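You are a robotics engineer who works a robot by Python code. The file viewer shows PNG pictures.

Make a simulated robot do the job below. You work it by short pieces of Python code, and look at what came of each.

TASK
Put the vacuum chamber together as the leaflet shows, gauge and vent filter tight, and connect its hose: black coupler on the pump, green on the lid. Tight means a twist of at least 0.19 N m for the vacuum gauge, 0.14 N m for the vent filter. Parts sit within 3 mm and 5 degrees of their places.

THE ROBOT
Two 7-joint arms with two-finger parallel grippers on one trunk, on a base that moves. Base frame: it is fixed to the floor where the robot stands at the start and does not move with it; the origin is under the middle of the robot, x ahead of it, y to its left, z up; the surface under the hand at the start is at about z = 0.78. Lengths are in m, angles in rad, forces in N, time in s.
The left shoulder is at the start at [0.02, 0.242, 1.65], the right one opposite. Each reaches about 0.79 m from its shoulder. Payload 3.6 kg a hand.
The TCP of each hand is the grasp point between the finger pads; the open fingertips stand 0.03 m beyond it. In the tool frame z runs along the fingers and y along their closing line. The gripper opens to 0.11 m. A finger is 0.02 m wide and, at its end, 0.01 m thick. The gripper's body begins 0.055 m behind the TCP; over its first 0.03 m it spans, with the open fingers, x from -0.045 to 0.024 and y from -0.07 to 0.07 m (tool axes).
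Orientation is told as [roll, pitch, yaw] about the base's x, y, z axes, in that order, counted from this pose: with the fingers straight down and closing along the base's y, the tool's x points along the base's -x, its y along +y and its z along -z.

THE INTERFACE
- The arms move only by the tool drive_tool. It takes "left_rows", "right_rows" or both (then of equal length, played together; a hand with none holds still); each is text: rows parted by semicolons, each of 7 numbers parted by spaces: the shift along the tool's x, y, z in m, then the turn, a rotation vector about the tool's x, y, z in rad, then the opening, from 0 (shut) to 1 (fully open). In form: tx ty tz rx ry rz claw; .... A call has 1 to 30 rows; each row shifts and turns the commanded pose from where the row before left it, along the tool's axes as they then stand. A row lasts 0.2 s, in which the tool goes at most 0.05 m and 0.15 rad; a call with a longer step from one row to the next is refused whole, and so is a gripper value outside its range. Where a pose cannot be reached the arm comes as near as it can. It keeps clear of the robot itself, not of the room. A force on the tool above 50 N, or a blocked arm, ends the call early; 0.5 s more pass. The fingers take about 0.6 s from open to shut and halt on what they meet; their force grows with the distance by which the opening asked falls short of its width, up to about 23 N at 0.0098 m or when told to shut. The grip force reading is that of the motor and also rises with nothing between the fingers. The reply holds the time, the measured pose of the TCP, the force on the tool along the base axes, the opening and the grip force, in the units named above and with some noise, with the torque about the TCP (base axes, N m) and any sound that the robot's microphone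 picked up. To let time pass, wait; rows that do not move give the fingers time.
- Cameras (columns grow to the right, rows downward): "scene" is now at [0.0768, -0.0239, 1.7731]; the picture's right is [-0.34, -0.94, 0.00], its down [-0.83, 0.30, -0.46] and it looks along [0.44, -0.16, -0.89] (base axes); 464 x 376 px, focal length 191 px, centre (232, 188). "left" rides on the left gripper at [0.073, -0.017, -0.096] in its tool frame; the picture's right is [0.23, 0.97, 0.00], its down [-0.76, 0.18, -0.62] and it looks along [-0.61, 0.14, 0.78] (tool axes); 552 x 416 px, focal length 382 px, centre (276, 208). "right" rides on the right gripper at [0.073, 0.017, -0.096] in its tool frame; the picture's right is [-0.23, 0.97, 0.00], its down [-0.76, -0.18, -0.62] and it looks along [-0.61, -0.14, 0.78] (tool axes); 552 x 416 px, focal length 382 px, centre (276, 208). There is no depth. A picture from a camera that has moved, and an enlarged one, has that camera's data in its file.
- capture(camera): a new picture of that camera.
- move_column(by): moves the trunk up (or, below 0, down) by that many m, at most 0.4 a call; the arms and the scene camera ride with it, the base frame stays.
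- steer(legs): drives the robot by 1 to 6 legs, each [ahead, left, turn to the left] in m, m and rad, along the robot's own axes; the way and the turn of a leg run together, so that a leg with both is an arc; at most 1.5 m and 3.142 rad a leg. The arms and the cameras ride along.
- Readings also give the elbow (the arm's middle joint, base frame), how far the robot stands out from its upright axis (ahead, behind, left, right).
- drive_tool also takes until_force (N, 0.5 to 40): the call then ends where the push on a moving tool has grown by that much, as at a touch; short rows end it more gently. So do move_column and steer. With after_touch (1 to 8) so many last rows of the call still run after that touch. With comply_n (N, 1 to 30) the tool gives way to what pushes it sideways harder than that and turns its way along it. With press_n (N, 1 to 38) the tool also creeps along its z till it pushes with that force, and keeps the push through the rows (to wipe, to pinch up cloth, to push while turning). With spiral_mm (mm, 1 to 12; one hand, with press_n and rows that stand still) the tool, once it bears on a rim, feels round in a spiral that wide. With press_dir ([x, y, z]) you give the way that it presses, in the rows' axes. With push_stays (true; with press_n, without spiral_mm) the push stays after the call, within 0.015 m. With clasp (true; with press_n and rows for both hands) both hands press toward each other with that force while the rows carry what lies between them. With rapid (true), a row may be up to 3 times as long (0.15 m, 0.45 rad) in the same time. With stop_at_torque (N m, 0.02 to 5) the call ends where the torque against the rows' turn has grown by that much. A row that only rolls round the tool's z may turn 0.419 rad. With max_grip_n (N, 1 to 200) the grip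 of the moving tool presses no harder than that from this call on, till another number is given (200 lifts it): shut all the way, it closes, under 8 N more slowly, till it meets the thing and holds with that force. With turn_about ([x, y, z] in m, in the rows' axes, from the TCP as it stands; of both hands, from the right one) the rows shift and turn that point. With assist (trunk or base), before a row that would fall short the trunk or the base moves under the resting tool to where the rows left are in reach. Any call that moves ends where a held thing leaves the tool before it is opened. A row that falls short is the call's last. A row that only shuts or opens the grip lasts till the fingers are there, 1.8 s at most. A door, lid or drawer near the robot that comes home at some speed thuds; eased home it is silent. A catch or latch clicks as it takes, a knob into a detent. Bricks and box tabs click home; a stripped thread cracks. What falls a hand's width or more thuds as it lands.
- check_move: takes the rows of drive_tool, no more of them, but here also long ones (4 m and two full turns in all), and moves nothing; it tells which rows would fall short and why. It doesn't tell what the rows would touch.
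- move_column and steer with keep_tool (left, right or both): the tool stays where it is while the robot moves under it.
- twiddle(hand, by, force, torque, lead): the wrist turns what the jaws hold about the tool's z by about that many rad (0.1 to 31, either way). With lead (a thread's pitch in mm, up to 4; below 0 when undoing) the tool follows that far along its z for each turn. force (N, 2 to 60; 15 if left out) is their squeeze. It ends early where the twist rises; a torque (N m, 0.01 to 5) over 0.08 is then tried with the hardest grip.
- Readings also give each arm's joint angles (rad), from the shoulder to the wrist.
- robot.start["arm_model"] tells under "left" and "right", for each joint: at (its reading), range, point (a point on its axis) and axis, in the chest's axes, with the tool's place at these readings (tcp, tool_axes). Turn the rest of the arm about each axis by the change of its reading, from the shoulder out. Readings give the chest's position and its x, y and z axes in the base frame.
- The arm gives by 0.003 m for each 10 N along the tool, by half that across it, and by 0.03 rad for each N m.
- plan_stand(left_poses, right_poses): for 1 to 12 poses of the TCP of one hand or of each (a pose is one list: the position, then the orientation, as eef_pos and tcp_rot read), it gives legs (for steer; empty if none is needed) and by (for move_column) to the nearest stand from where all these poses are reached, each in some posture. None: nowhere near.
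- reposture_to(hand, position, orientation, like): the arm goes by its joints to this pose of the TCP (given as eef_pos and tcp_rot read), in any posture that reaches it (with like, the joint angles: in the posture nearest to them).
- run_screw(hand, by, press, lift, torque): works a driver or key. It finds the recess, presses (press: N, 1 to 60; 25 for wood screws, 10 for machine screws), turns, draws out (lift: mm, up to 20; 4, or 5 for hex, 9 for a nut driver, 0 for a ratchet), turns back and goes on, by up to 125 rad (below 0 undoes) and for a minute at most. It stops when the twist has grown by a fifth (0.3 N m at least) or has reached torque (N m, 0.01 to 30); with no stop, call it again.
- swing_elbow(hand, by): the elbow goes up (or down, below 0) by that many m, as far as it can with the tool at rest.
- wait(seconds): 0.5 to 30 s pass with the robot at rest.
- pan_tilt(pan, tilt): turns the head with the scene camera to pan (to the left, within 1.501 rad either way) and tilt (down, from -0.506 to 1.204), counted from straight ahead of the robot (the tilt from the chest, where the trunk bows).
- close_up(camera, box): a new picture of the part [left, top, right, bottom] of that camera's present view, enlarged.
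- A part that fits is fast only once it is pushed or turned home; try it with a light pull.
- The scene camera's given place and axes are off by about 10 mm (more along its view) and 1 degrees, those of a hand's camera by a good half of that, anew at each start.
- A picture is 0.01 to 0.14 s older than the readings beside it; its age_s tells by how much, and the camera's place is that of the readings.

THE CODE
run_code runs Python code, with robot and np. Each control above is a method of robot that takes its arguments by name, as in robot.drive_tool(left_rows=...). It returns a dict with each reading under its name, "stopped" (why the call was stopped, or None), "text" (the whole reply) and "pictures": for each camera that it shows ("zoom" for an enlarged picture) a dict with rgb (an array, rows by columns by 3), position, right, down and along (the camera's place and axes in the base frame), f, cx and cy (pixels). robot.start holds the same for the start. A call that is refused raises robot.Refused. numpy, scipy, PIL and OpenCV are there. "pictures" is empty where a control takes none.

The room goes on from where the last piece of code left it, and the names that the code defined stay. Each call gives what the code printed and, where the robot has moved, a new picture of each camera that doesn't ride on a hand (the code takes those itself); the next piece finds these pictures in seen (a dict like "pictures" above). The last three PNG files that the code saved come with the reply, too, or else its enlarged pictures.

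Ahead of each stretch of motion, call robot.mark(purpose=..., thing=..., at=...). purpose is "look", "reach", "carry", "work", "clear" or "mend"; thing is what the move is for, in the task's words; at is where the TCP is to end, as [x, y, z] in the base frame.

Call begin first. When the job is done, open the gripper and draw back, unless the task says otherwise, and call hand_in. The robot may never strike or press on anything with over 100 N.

Request:
begin()

```text
The code runs in /workdir/runs/start0.
t: 0.0
left_eef_pos: [0.3964, 0.1108, 1.1917]
left_tcp_rot: [0.001, -0.001, -0.001]
left_contact_force: [-0.4, 1.3, 0.3]
left_ft_torque: [0.0, -0.03, 0.02]
left_finger_gap: 0.1103
left_gripper_force: 0.0
left_joint angles: [0.253, -0.084, -0.33, 1.494, 0.78, -2.197, 1.115]
left_elbow: [0.1234, 0.2082, 1.3568]
right_eef_pos: [0.3773, -0.1647, 1.1562]
right_tcp_rot: [-0.001, 0.001, 0.0]
right_contact_force: [0.3, -0.1, 0.8]
right_ft_torque: [-0.04, -0.01, -0.01]
right_finger_gap: 0.11
right_gripper_force: 0.1
right_joint angles: [0.145, -0.047, -0.192, 1.522, 0.677, -2.061, 0.892]
right_elbow: [0.0934, -0.2242, 1.3441]
trunk travel left (down, up): [-0.763, 0.0]
robot x, y, heading: [-0.0, -0.0012, 0.004]
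stands out: [0.454, 0.288, 0.299, 0.298]
chest position: [-0.0005, -0.0008, 1.6497]
chest axes: [[1.0, 0.0, 0.0007], [0.0, 1.0, 0.0], [-0.0007, 0.0, 1.0]]
head pan, tilt: [-0.344, 1.089]
at 0 s; pictures: scene
```

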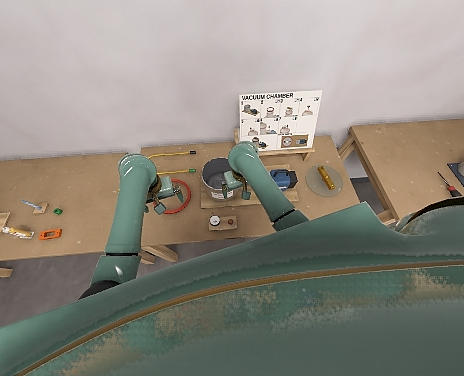

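```python
from PIL import Image
import json
print(robot.start.keys())
print({k:v for k,v in robot.start['pictures']['scene'].items() if k!='rgb'})
def save(p,name,scale=1):
    im=Image.fromarray(p['rgb'])
    if scale!=1: im=im.resize((int(im.width*scale),int(im.height*scale)),Image.LANCZOS)
    im.save(name)
r=robot.close_up(camera='scene',box=[232,85,328,160]); z=r['pictures']['zoom']; print(z['rgb'].shape,{k:v for k,v in z.items() if k!='rgb'}); save(z,'a.png',2)
r=robot.close_up(camera='scene',box=[130,135,250,245]); save(r['pictures']['zoom'],'b.png',2)
r=robot.close_up(camera='scene',box=[240,135,360,245]); save(r['pictures']['zoom'],'c.png',2)
print(robot.start['arm_model'])
```

```text
dict_keys(['stopped', 'text', 't', 'left_eef_pos', 'left_tcp_rot', 'left_contact_force', 'left_ft_torque', 'left_finger_gap', 'left_gripper_force', 'left_joint angles', 'left_elbow', 'right_eef_pos', 'right_tcp_rot', 'right_contact_force', 'right_ft_torque', 'right_finger_gap', 'right_gripper_force', 'right_joint angles', 'right_elbow', 'trunk travel left (down, up)', 'robot x, y, heading', 'stands out', 'chest position', 'chest axes', 'head pan, tilt', 'pictures', 'arm_model'])
{'position': array([ 0.0768, -0.0239,  1.7731]), 'right': array([-3.376e-01, -9.413e-01,  1.000e-04]), 'down': array([-0.8341,  0.2991, -0.4635]), 'along': array([ 0.4363, -0.1565, -0.8861]), 'f': 190.6, 'cx': 232.0, 'cy': 188.0, 'age_s': 0.045}
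(376, 464, 3) {'position': array([ 0.0768, -0.0239,  1.7731]), 'right': array([-3.376e-01, -9.413e-01,  1.000e-04]), 'down': array([-0.8341,  0.2991, -0.4635]), 'along': array([ 0.4363, -0.1565, -0.8861]), 'f': 921.5, 'cx': 0.0, 'cy': 504.6, 'age_s': 0.045}
{'left': {'at': [0.25377, -0.08308, -0.32969, 1.49348, 0.78034, -2.19667, 1.11527], 'range': [[-1.15192, 2.96706], [-0.40143, 2.56563], [-2.56563, 2.56563], [0.03491, 2.51327], [-2.86234, 2.86234], [-2.86234, 2.86234], [-3.00197, 3.00197]], 'point': [[0.0195, 0.1737, 0.0003], [0.0195, 0.2417, 0.0003], [0.043, 0.234, -0.09], [0.1242, 0.2064, -0.293], [0.2147, 0.1745, -0.3043], [0.396, 0.1102, -0.2674], [0.3959, 0.1102, -0.3224]], 'axis': [[0.0, -1.0, 0.0], [0.9679, 0.0, 0.2513], [-0.2504, 0.0831, 0.9646], [-0.3332, -0.9429, -0.0053], [-0.9256, 0.3281, -0.1884], [-0.7773, -0.3809, 0.5007], [0.0007, 0.0, 1.0]], 'slides': [False, False, False, False, False, False, False], 'tcp': [0.3958, 0.1102, -0.4574], 'tool_axes': [[-1.0, 0.0, 0.0007], [0.0, 1.0, 0.0], [-0.0007, 0.0, -1.0]]}, 'right': {'at': [0.14451, -0.04782, -0.19234, 1.52263, 0.67701, -2.06211, 0.89099], 'range': [[-1.15192, 2.96706], [-0.40143, 2.56563], [-2.56563, 2.56563], [0.03491, 2.51327], [-2.86234, 2.86234], [-2.86234, 2.86234], [-3.00197, 3.00197]], 'point': [[0.0195, -0.1736, 0.0003], [0.0195, -0.2417, 0.0003], [0.033, -0.2372, -0.0923], [0.0928, -0.2212, -0.3037], [0.1855, -0.2023, -0.3232], [0.3766, -0.1645, -0.3031], [0.3766, -0.1645, -0.3581]], 'axis': [[0.0, -1.0, 0.0], [-0.9895, 0.0, -0.1443], [0.1441, 0.0477, -0.9884], [0.1959, -0.9804, -0.0188], [0.9758, 0.193, 0.1029], [0.6731, -0.5443, -0.5008], [-0.0007, 0.0002, -1.0]], 'slides': [False, False, False, False, False, False, False], 'tcp': [0.3765, -0.1645, -0.4931], 'tool_axes': [[-1.0, 0.0001,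 0.0007], [0.0001, 1.0, 0.0002], [-0.0007, 0.0002, -1.0]]}}
at 0 s; pictures: a.png, b.png, c.png
```

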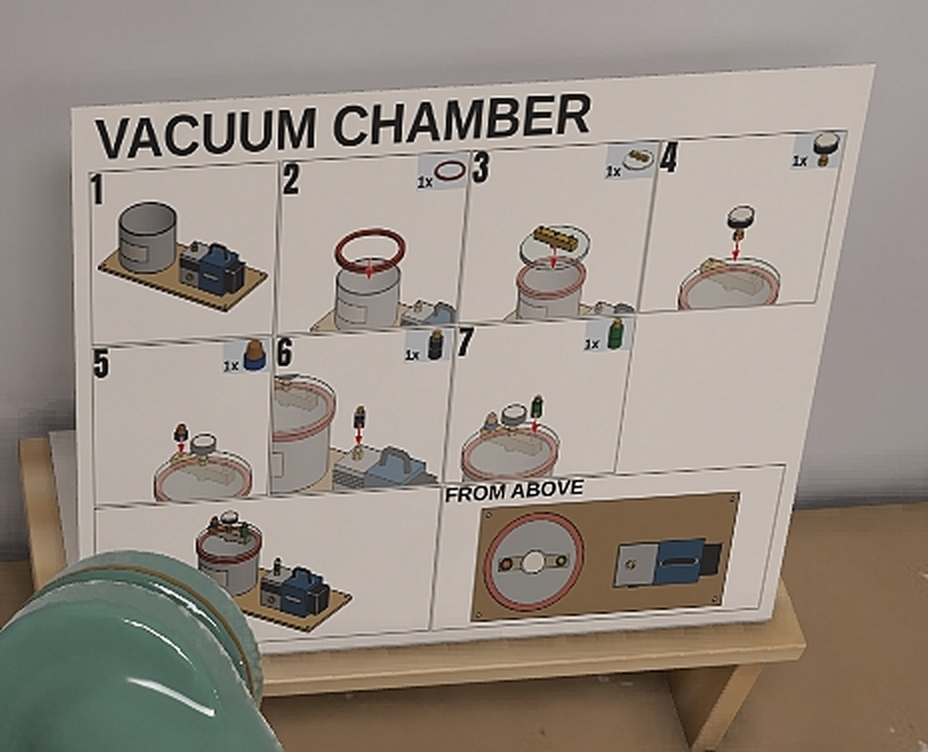

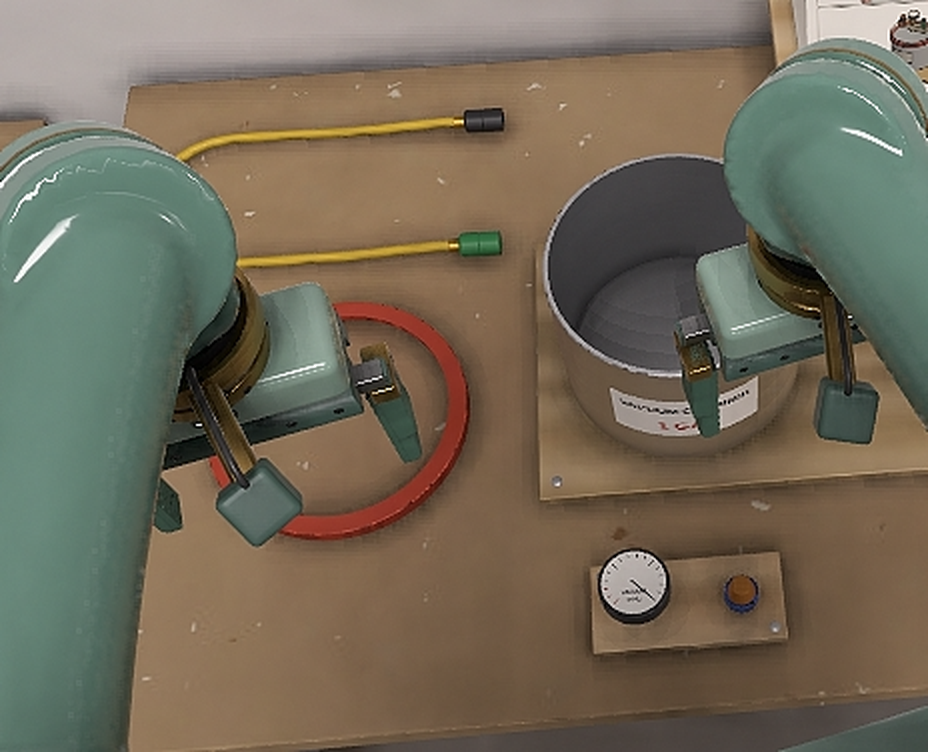

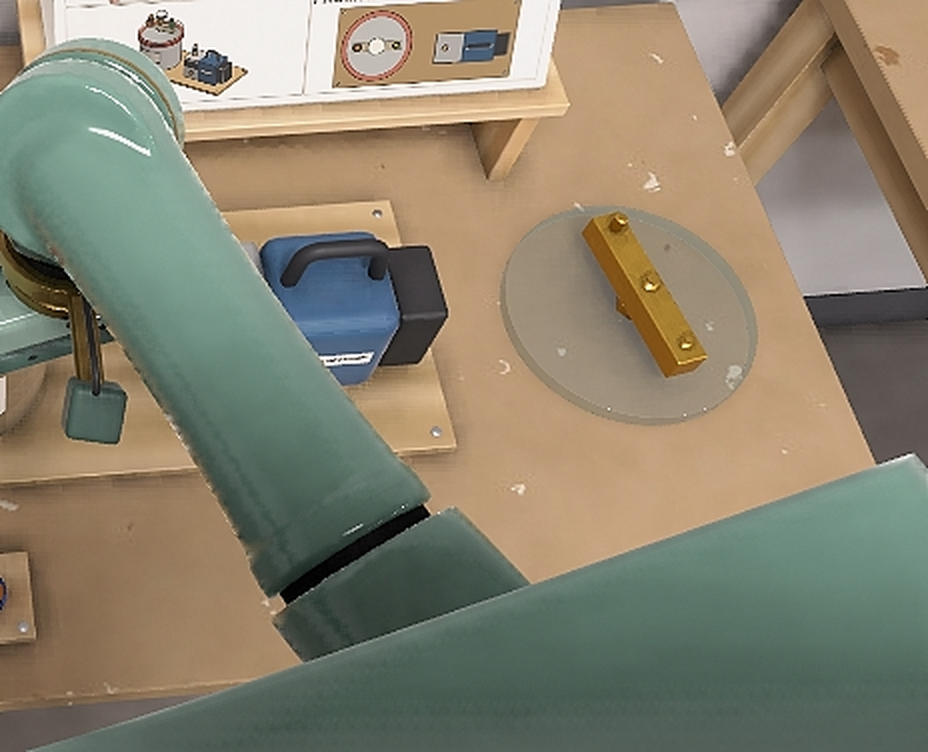

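```python
def cu(cam,box,name,scale=2):
    r=robot.close_up(camera=cam,box=list(box)); z=r['pictures']['zoom']; save(z,name,scale); return z
cu('scene',[238,98,282,134],'a.png',2.5)
cu('scene',[277,94,321,130],'b.png',2.5)
cu('scene',[246,122,316,156],'c.png',2.5)
```

```text
at 0 s; pictures: a.png, b.png, c.png
```

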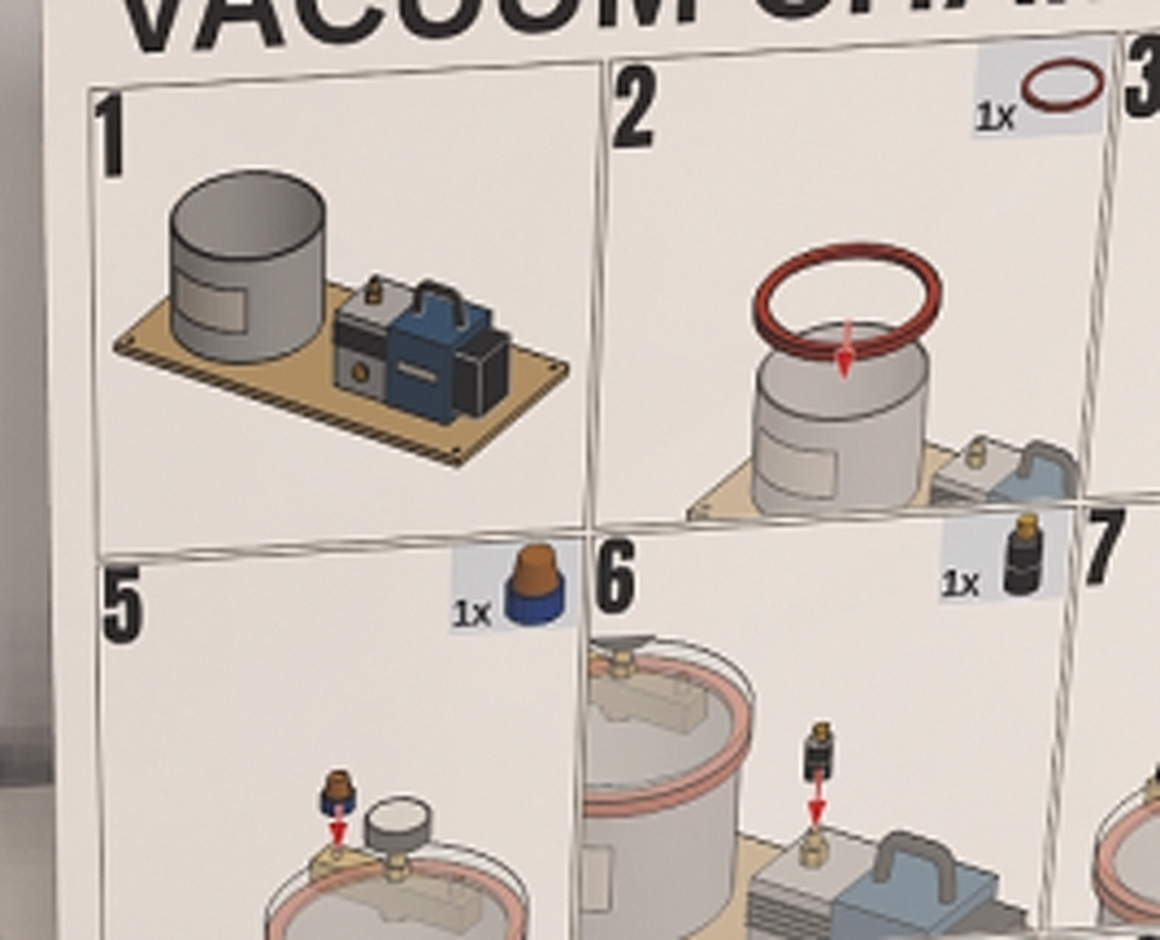

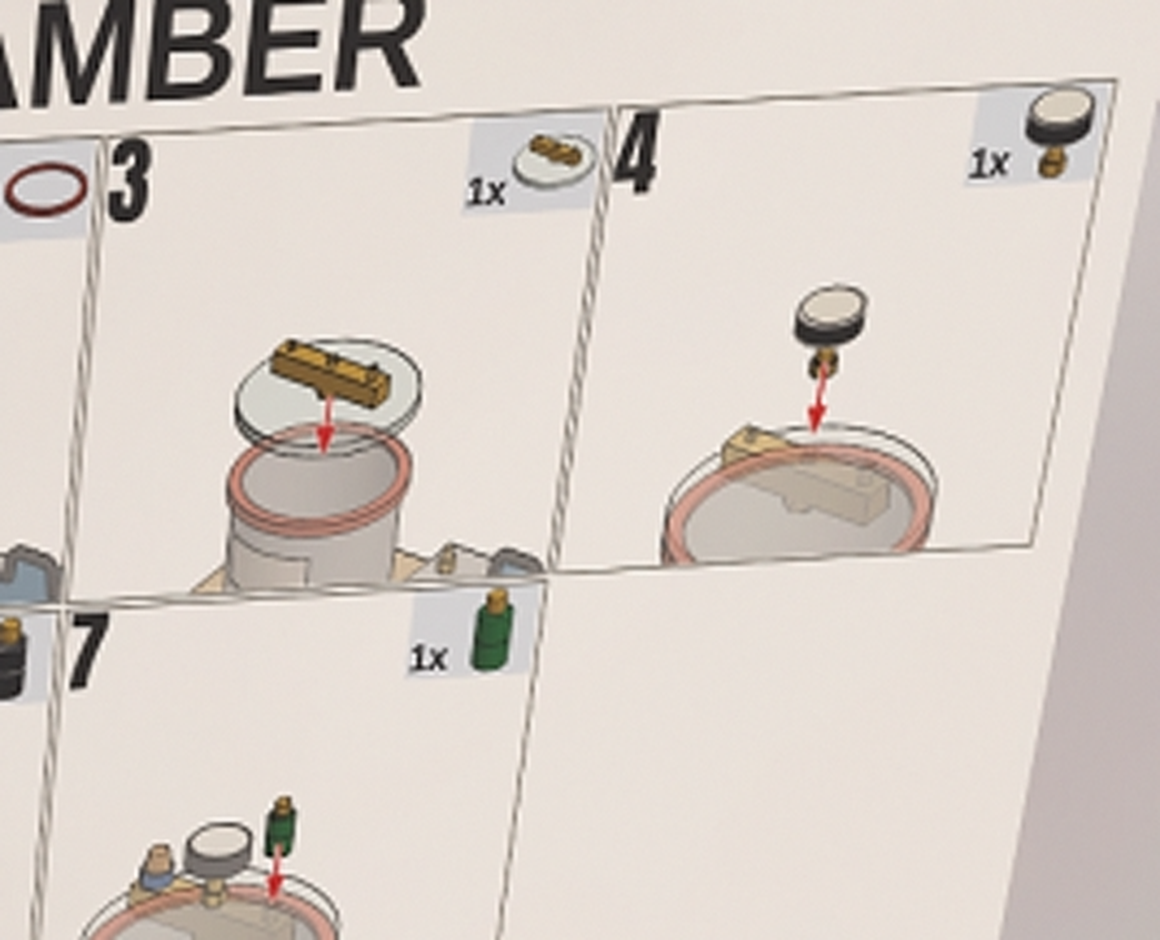

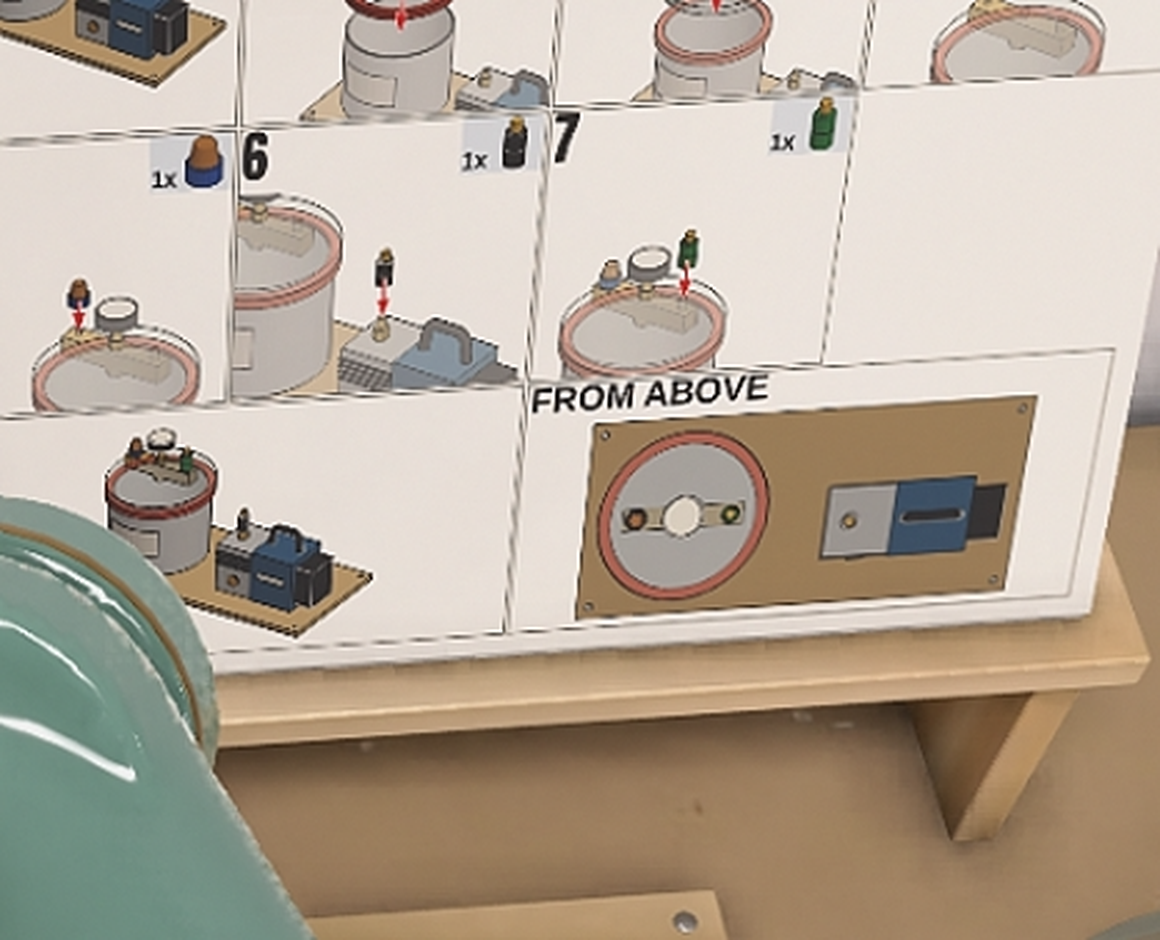

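```python
L0=robot.capture(camera='left')['pictures']['left']; R0=robot.capture(camera='right')['pictures']['right']
save(L0,'a.png',2); save(R0,'b.png',2)
for p in (L0,R0): print({k:v for k,v in p.items() if k!='rgb'})
```

```text
{'position': array([0.3225, 0.0921, 1.2888]), 'right': array([-0.2263,  0.974 ,  0.001 ]), 'down': array([0.762 , 0.1765, 0.6231]), 'along': array([ 0.6067,  0.1417, -0.7821]), 'f': 381.5, 'cx': 276.0, 'cy': 208.0, 'age_s': 0.05}
{'position': array([ 0.3044, -0.1479,  1.2524]), 'right': array([2.277e-01, 9.737e-01, 8.000e-04]), 'down': array([ 0.7615, -0.1786,  0.623 ]), 'along': array([ 0.6069, -0.1413, -0.7822]), 'f': 381.5, 'cx': 276.0, 'cy': 208.0, 'age_s': 0.031}
at 0 s; pictures: a.png, b.png
```

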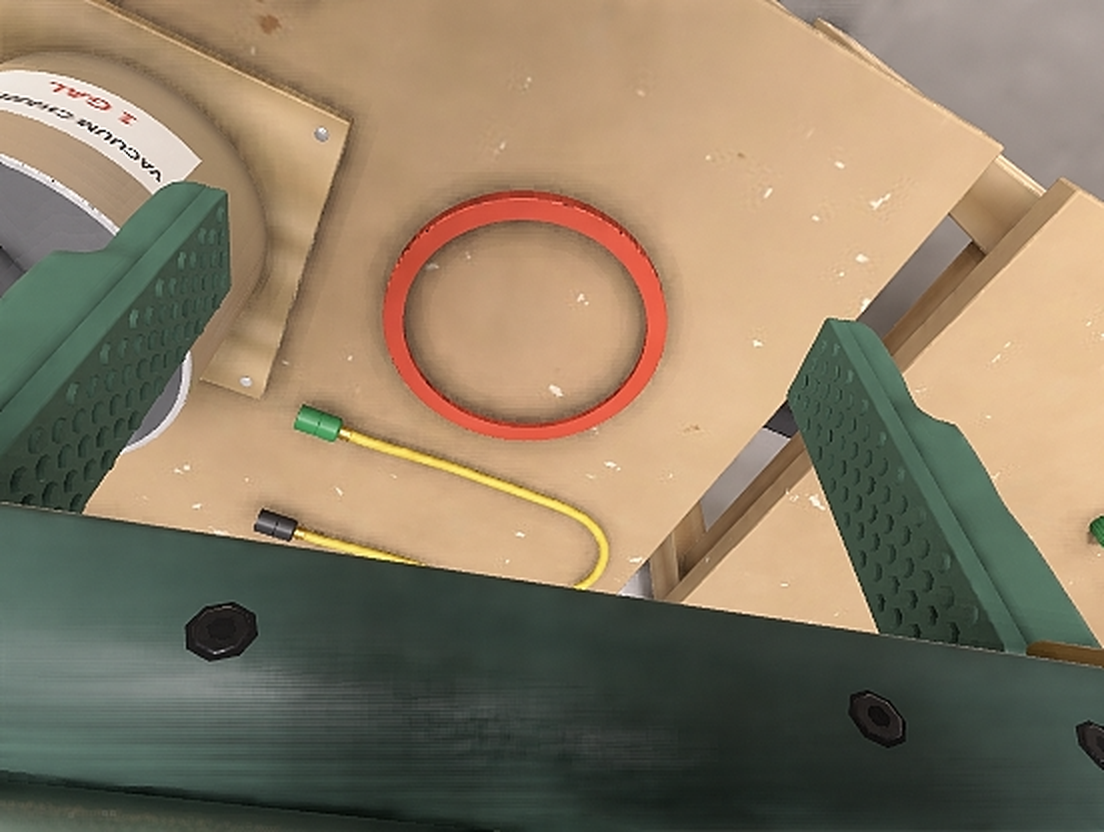

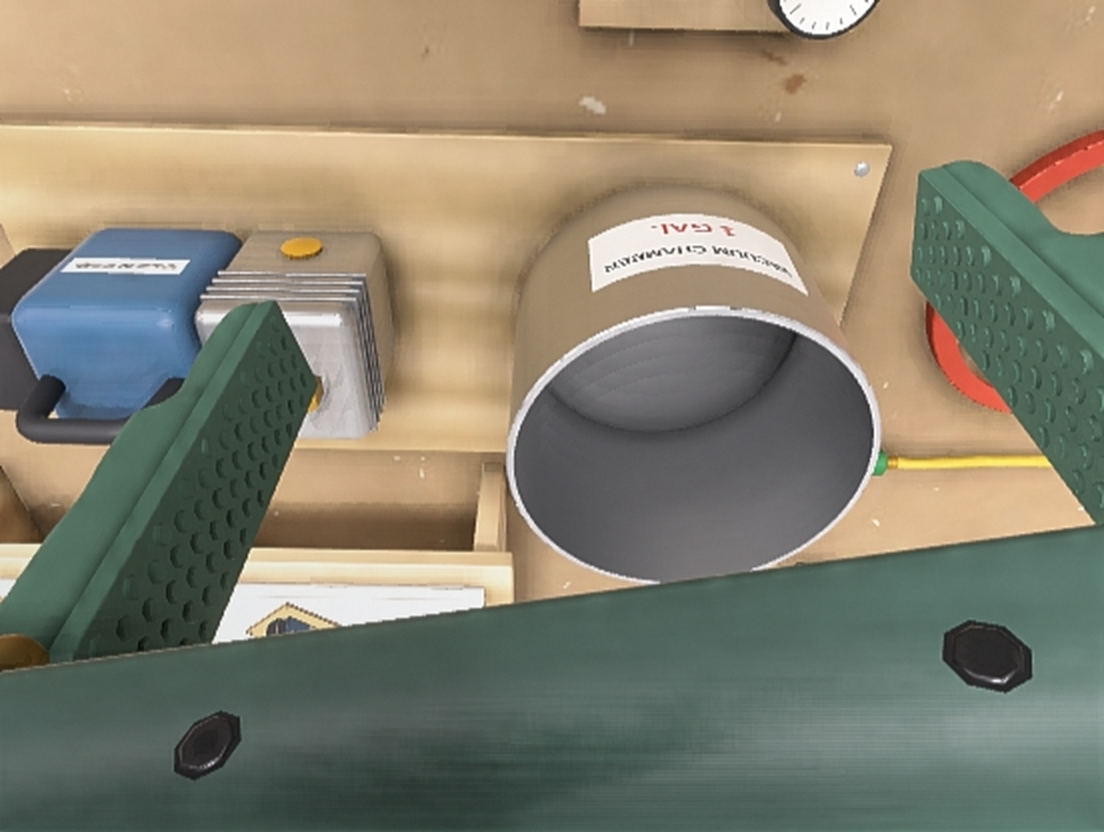

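```python
import cv2, pickle
from scipy.spatial.transform import Rotation as Rot
from scipy.optimize import least_squares
np.set_printoptions(precision=4,suppress=True,linewidth=160)
def ray(p,u,v):
    d=p['along']+p['right']*(u-p['cx'])/p['f']+p['down']*(v-p['cy'])/p['f']
    return np.array(p['position']),d/np.linalg.norm(d)
def onz(p,u,v,z):
    o,d=ray(p,u,v); return o+d*(z-o[2])/d[2]
def proj(p,X):
    X=np.atleast_2d(X)-p['position']; w=X@p['along']
    return np.c_[p['cx']+p['f']*(X@p['right'])/w,p['cy']+p['f']*(X@p['down'])/w]
def tri(obs):
    A=np.zeros((3,3));b=np.zeros(3);rs=[]
    for p,u,v in obs:
        o,d=ray(p,u,v);M=np.eye(3)-np.outer(d,d);A+=M;b+=M@o;rs.append((o,d))
    X=np.linalg.solve(A,b)
    return X,[float(np.linalg.norm(np.cross(X-o,d))) for o,d in rs]
S0=robot.start['pictures']['scene']
Zs1=cu('scene',[150,140,242,215],'a.png',2)
Zr1=cu('right',[240,60,460,310],'b.png',2)
Zl1=cu('left',[120,50,360,290],'c.png',2)
for z in (Zs1,Zr1,Zl1): print(z['rgb'].shape,z['f'],z['cx'],z['cy'])
```

```text
(376, 464, 3) 955.8 412.5 240.6
(416, 552, 3) 634.7 152.9 246.3
(416, 552, 3) 661.2 338.4 273.9
at 0 s; pictures: a.png, b.png, c.png
```

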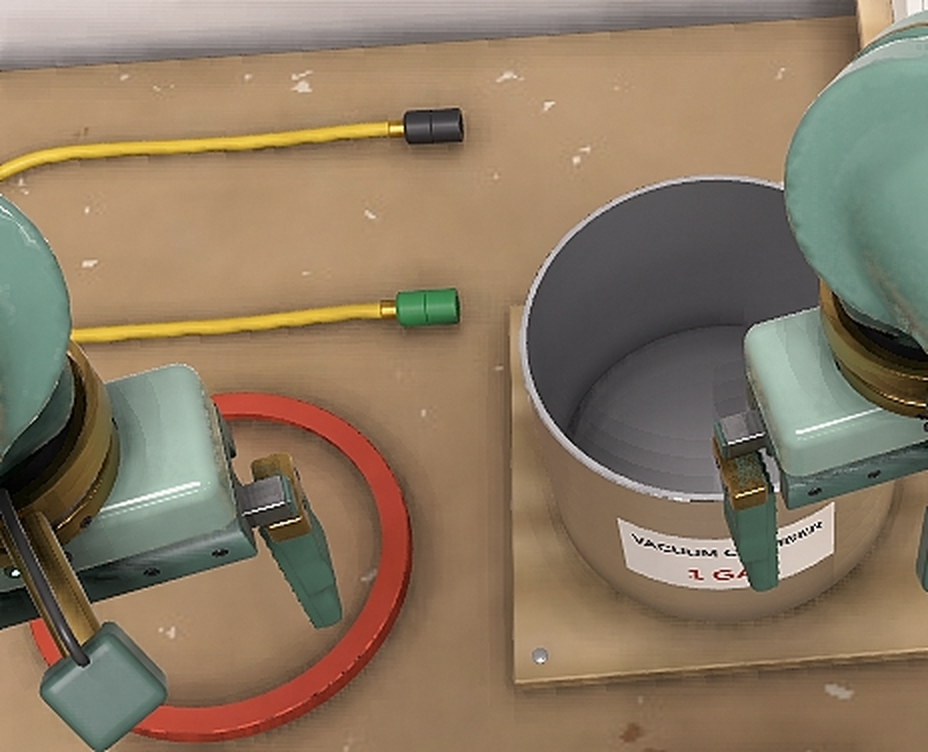

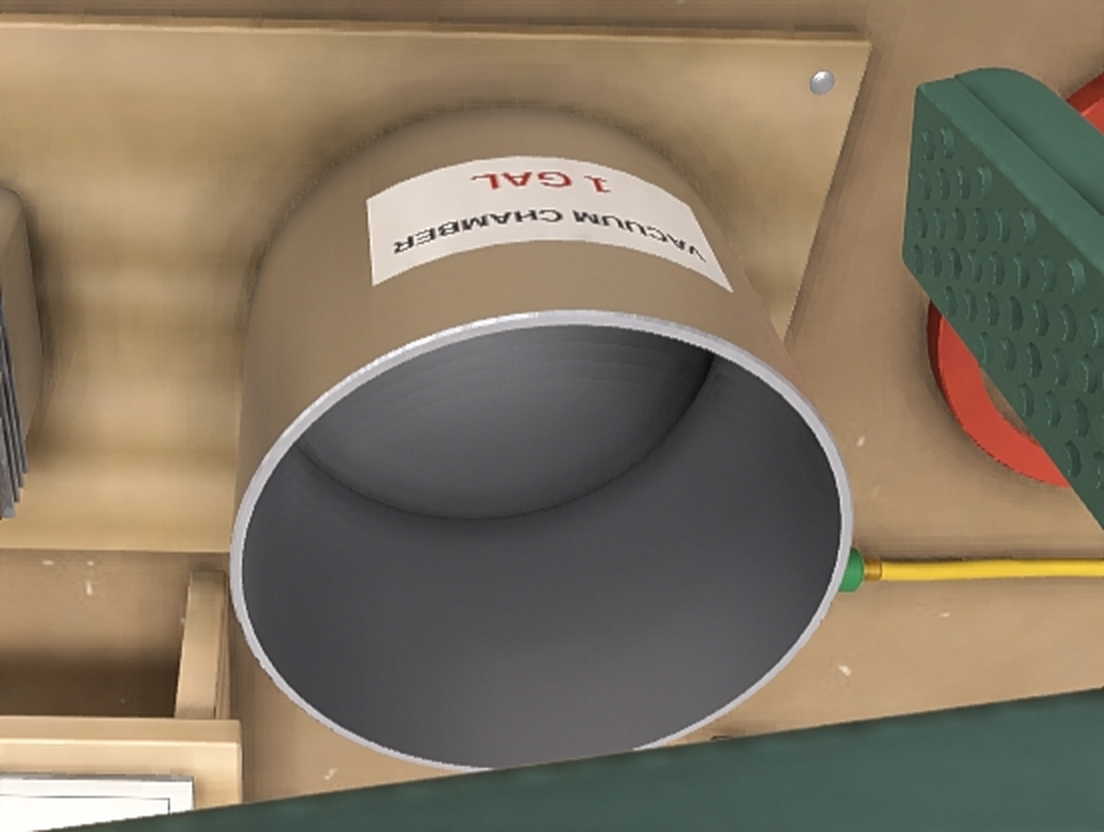

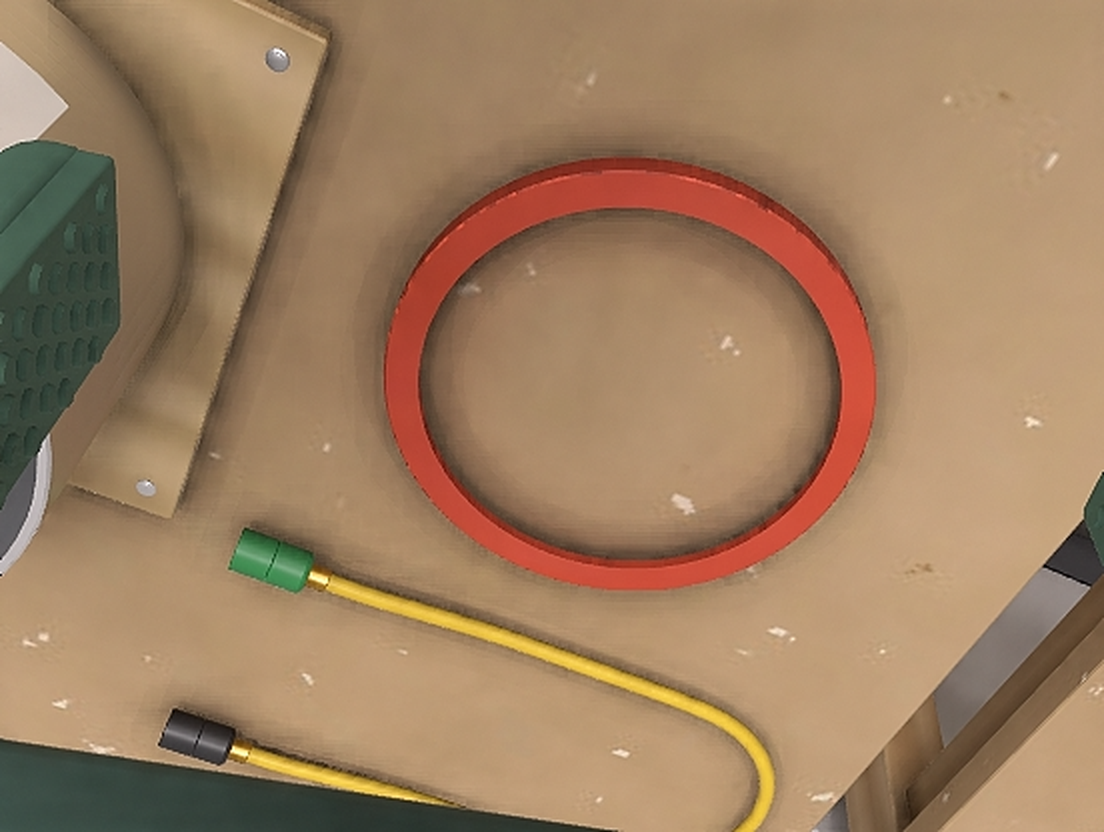

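```python
def o2(p,u,v,s=2): return (p,u/s,v/s)
F={
'screwFL':[o2(Zs1,540.5,656),o2(Zr1,822,82),o2(Zl1,277,59)],
'gbrass':[o2(Zs1,388,309),o2(Zr1,873,570),o2(Zl1,319,578)],
'bbrass':[o2(Zs1,395,128),o2(Zl1,240,751)],
'w1':[o2(Zs1,370,215),o2(Zl1,306,678),o2(Zr1,843,670)],
'w2':[o2(Zs1,89,264),o2(Zl1,621,752)],
'w3':[o2(Zs1,168,632),o2(Zl1,727,344)],
'w4':[o2(Zs1,838,691),o2(R0,592,104)],
'stain':[o2(Zs1,631,732),o2(L0,268,22),o2(R0,795,83)],
'labTL':[o2(Zs1,617,517),o2(Zr1,733,292)],
'labBL':[o2(Zs1,626,566),o2(Zl1,69,106)],
'labTR':[o2(Zs1,835,502),o2(Zr1,373,285)],
}
for k,o in F.items():
    X,e=tri(o); print(k,X,np.round(e,4))
    if len(o)==3: print('   L/R',tri(o[1:]))
```

```text
screwFL [ 0.5038 -0.0106  0.8159] [0.0043 0.0019 0.0024]
   L/R (array([ 0.5056, -0.0095,  0.8167]), [0.0003389752251216971, 0.0003389752251217029])
gbrass [0.7449 0.0164 0.8163] [0.0044 0.0019 0.0033]
   L/R (array([0.7481, 0.0189, 0.8135]), [0.0012302661145668656, 0.001230266114567001])
bbrass [ 0.8972 -0.0211  0.7914] [0.0037 0.0037]
w1 [0.8286 0.011  0.7998] [0.0045 0.0037 0.0022]
   L/R (array([0.8346, 0.0136, 0.7954]), [0.0015491277200349078, 0.0015491277200351183])
w2 [0.8635 0.1835 0.7822] [0.003 0.003]
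w3 [0.5805 0.1734 0.8177] [0.0001 0.0001]
w4 [ 0.4343 -0.157   0.8036] [0.0034 0.0034]
stain [ 0.4504 -0.0446  0.8046] [0.0042 0.0025 0.002 ]
   L/R (array([ 0.4515, -0.0438,  0.8075]), [0.0005914354958064942, 0.0005914354958065635])
labTL [ 0.5073 -0.0698  0.9333] [0.0011 0.0011]
labBL [ 0.5235 -0.0703  0.8465] [0.0024 0.0024]
labTR [ 0.4596 -0.1665  0.9733] [0.001 0.001]
at 0 s; pictures: none, as the robot has not moved
```

```python
R_home=np.diag([-1.,1.,-1.])
def Rtool(rpy): return Rot.from_euler('xyz',rpy).as_matrix()@R_home
def rpy_of(R): return Rot.from_matrix(R@R_home.T).as_euler('xyz')
st=robot.start
for h,p in (('left',L0),('right',R0)):
    P=np.array(st[h+'_eef_pos']);R=Rtool(st[h+'_tcp_rot'])
    print(h,'cam in tool',R.T@(p['position']-P),R.T@p['right'],R.T@p['down'],R.T@p['along'])
    for y in (-.055,.055):
        for x in (.01,-.01):
            print(x,y,proj(p,P+R@np.array([x,y,.03]))*2, proj(Zs1,P+R@np.array([x,y,.03]))*2)
Zlid=cu('scene',[300,158,350,202],'a.png',2.5)
Zg=cu('scene',[200,206,244,236],'b.png',2.5)
ZlF=cu('left',[40,70,160,170],'c.png',2)
print(ZlF['f'],ZlF['cx'],ZlF['cy'])
```

```text
left cam in tool [ 0.0738 -0.0187 -0.0972] [ 0.2273  0.9738 -0.0003] [-0.7624  0.1779 -0.6222] [-0.6058  0.1415  0.7828]
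0.01 -0.055 [[265.8876 204.0586]] [[308.1689 622.3175]]
-0.01 -0.055 [[265.8753 301.8826]] [[295.736  573.0725]]
0.01 0.055 [[845.704  326.7002]] [[-11.5848 722.8473]]
-0.01 0.055 [[801.994  405.8077]] [[-20.0978 670.9707]]
right cam in tool [ 0.073   0.0167 -0.0961] [-0.2277  0.9737 -0.002 ] [-0.7609 -0.1792 -0.6236] [-0.6077 -0.1405  0.7817]
0.01 -0.055 [[262.6917 323.1861]] [[1050.5784  478.4634]]
-0.01 -0.055 [[306.6255 403.2443]] [[1030.4515  435.3844]]
0.01 0.055 [[850.0993 197.8974]] [[778.5498 566.6921]]
-0.01 0.055 [[849.0671 297.1682]] [[761.2394 521.5237]]
1586.9 1008.2 574.1
at 0 s; pictures: a.png, b.png, c.png
```

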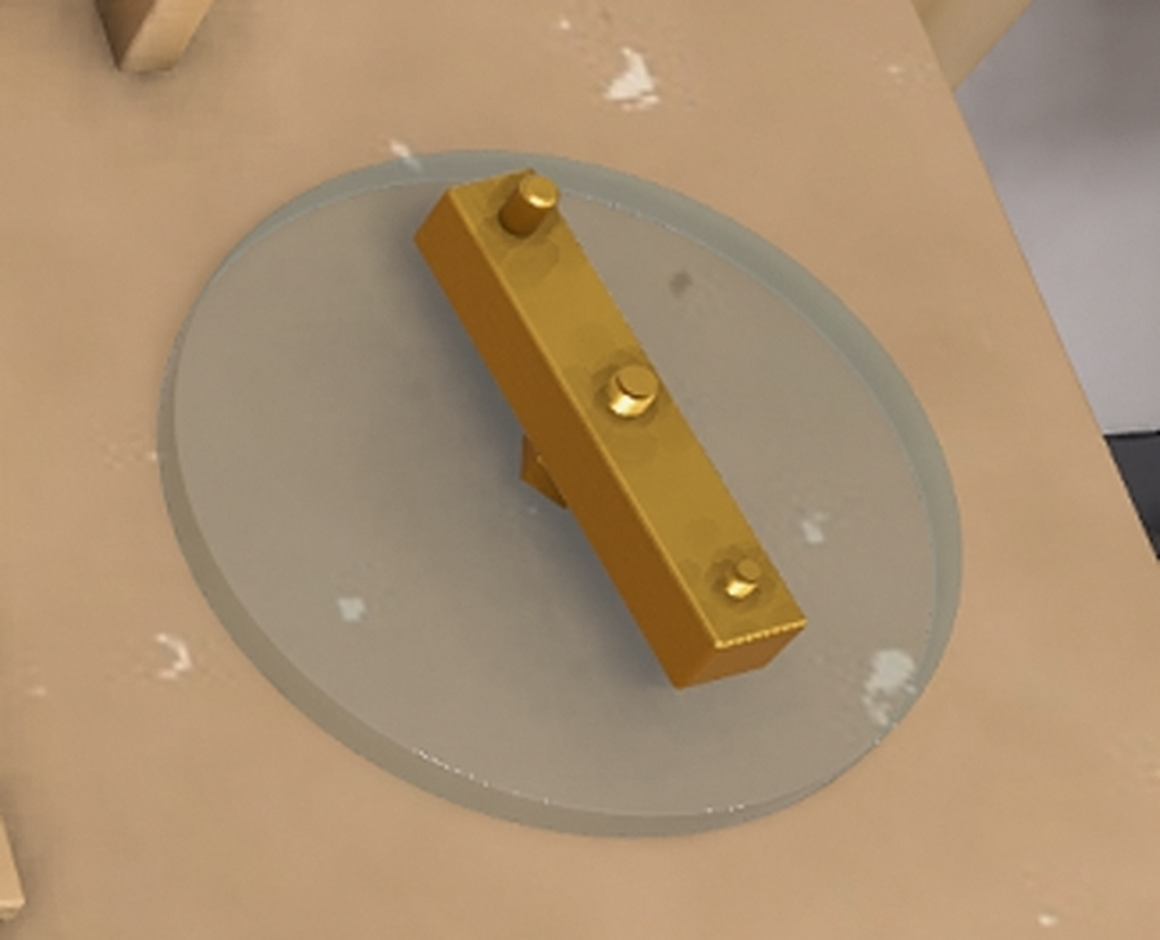

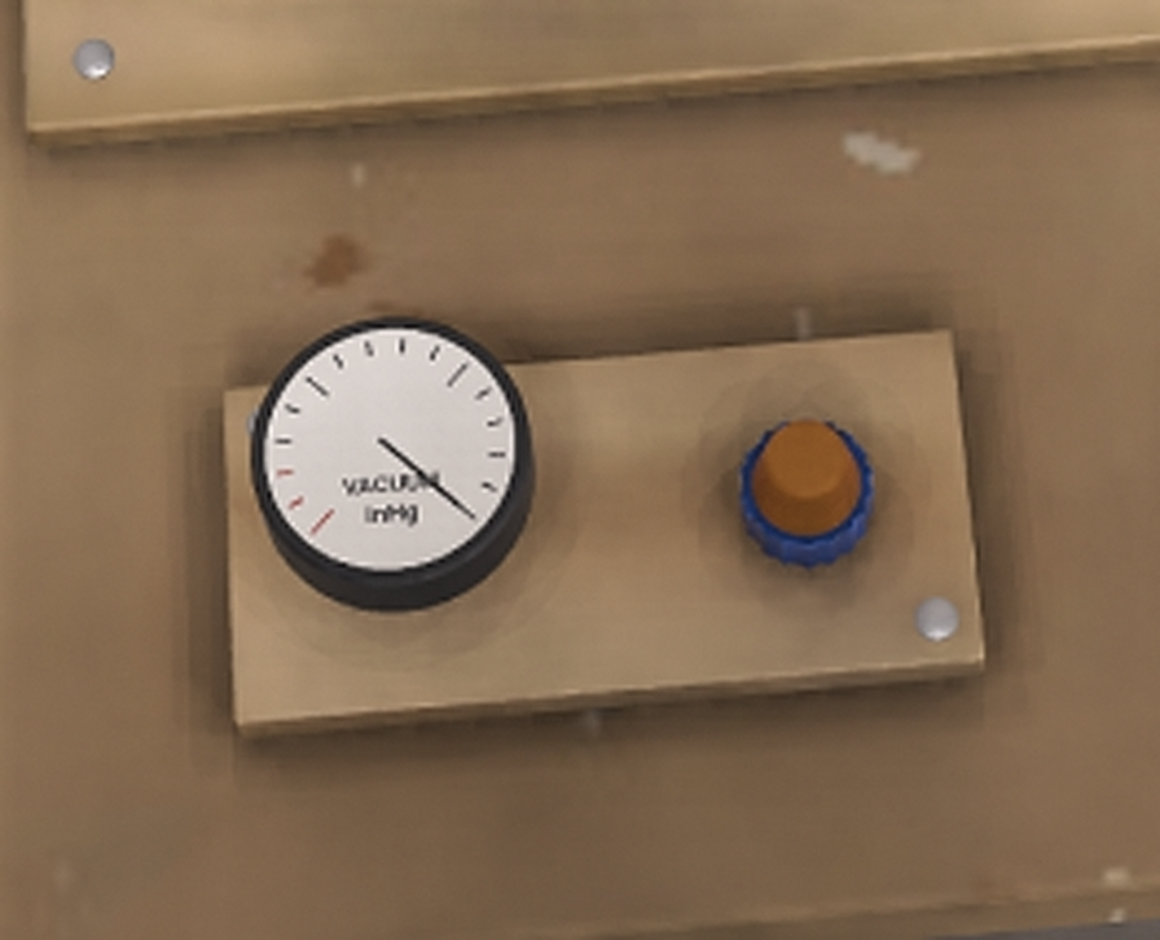

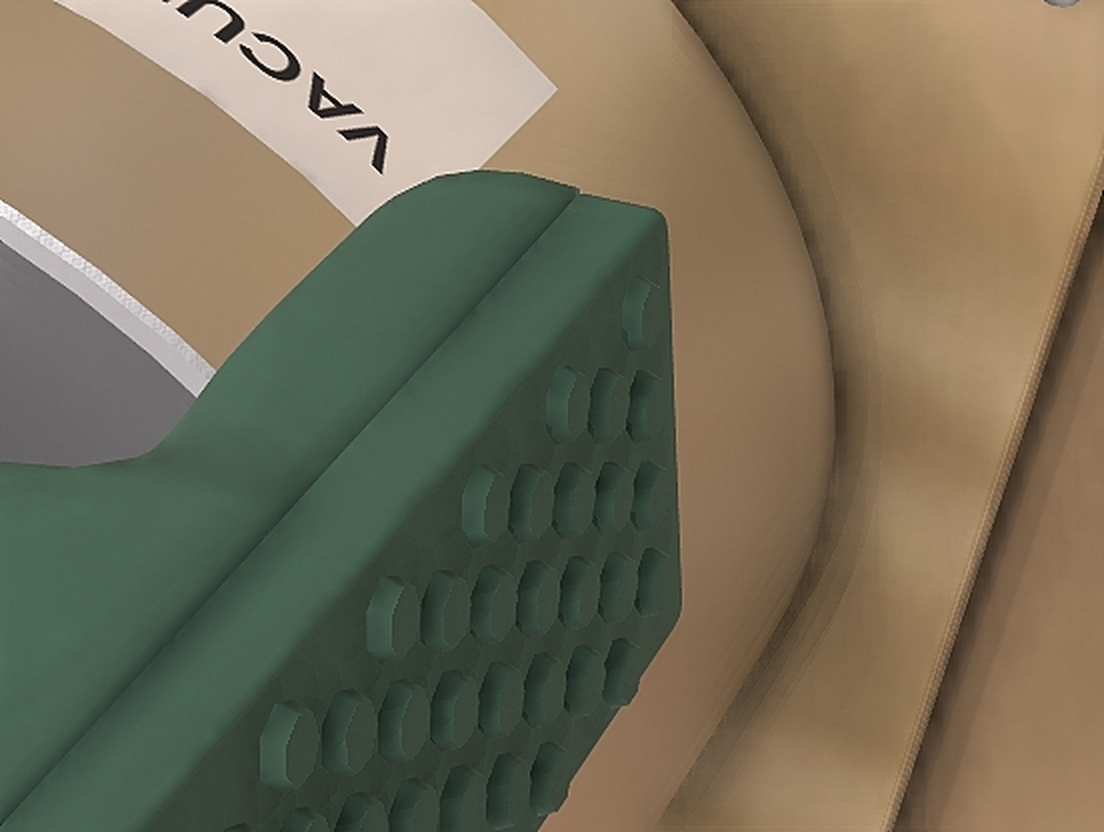

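```python
ZlF2=cu('left',[360,135,480,225],'a.png',2)
ZrF1=cu('right',[80,130,200,220],'b.png',2)
ZrF2=cu('right',[420,65,540,155],'c.png',2)
```

```text
at 0 s; pictures: a.png, b.png, c.png
```

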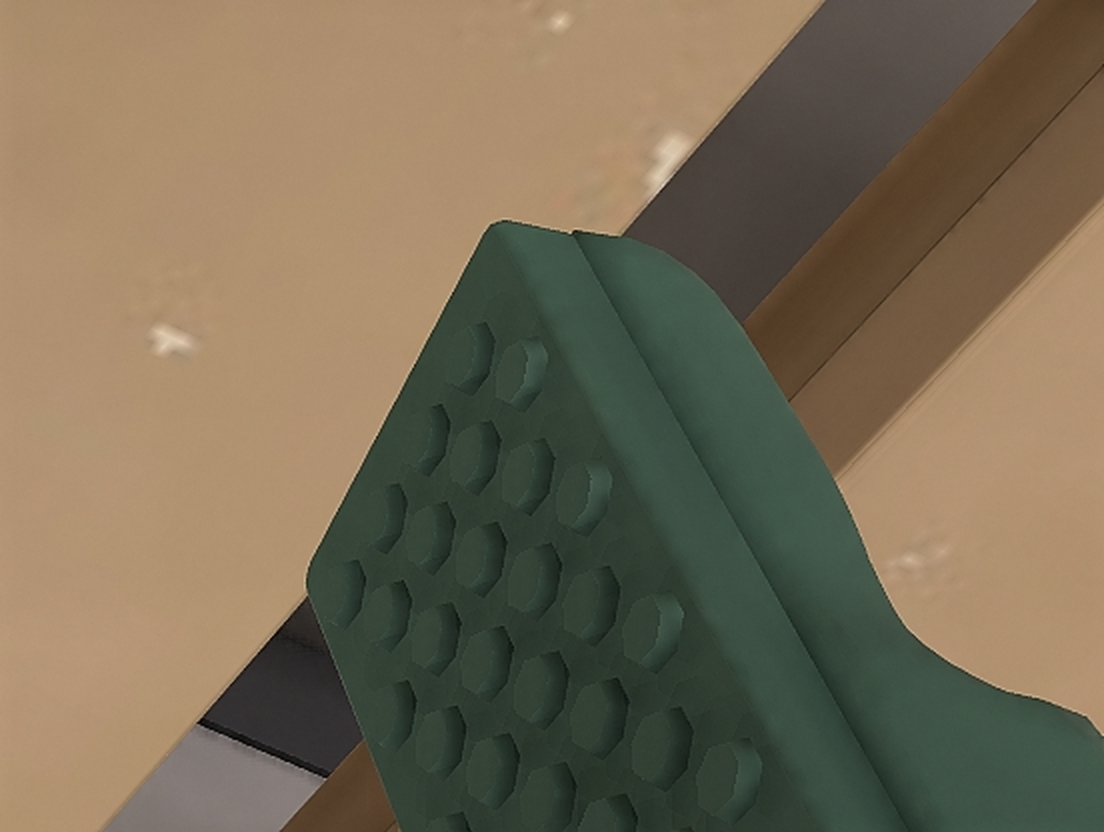

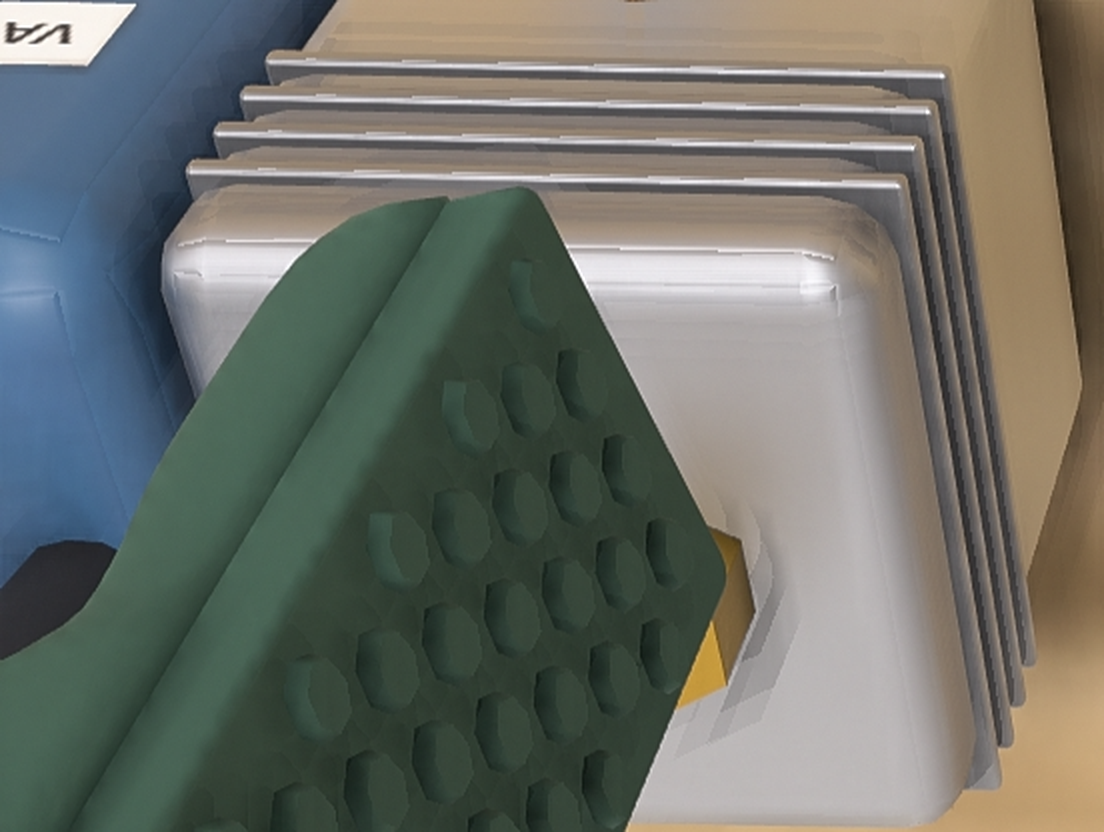

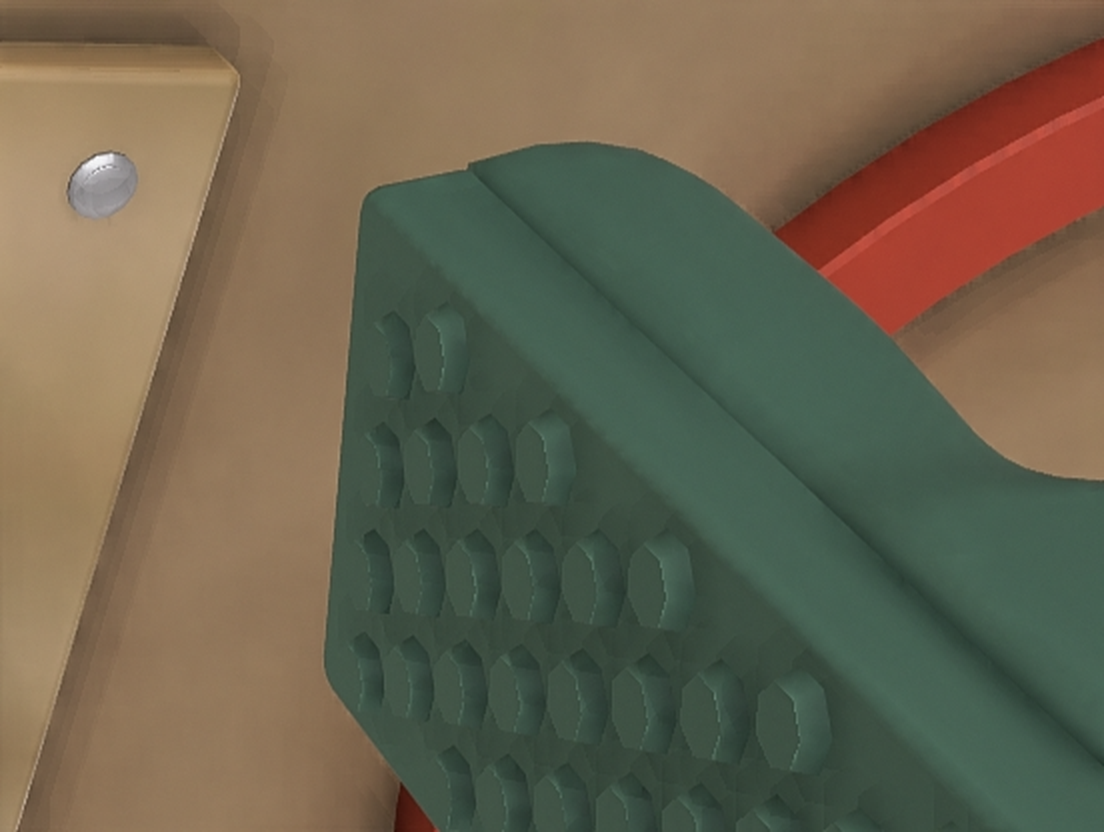

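```python
def camR(p):
    M=np.c_[p['right'],p['down'],p['along']]; U,_,Vt=np.linalg.svd(M); return U@Vt
MOUNT={}
for h in ('left','right'):
    ts=[];Rs=[];Ps=[];rp=[]
    for i in range(8):
        r=robot.capture(camera=h);p=r['pictures'][h]
        P=np.array(r[h+'_eef_pos']);R=Rtool(r[h+'_tcp_rot'])
        ts.append(R.T@(p['position']-P));Rs.append(R.T@camR(p));Ps.append(P);rp.append(r[h+'_tcp_rot'])
    MOUNT[h]=(np.mean(ts,0),Rot.from_matrix(Rs).mean().as_matrix())
    print(h,MOUNT[h][0],np.std(ts,0),np.mean(Ps,0),np.std(Ps,0),np.mean(rp,0),np.std(rp,0))
print(r.keys()); print(r['t'])
for p in (L0,Zl1,ZlF,ZlF2,R0,Zr1,ZrF1,ZrF2,S0,Zs1,Zlid): print(p['position'],p['along'])
```

```text
Traceback (most recent call last):
  File "code8", line 9, in <module>
    P=np.array(r[h+'_eef_pos']);R=Rtool(r[h+'_tcp_rot'])
               ~^^^^^^^^^^^^^^
KeyError: 'left_eef_pos'
at 0 s; pictures: none, as the robot has not moved
```

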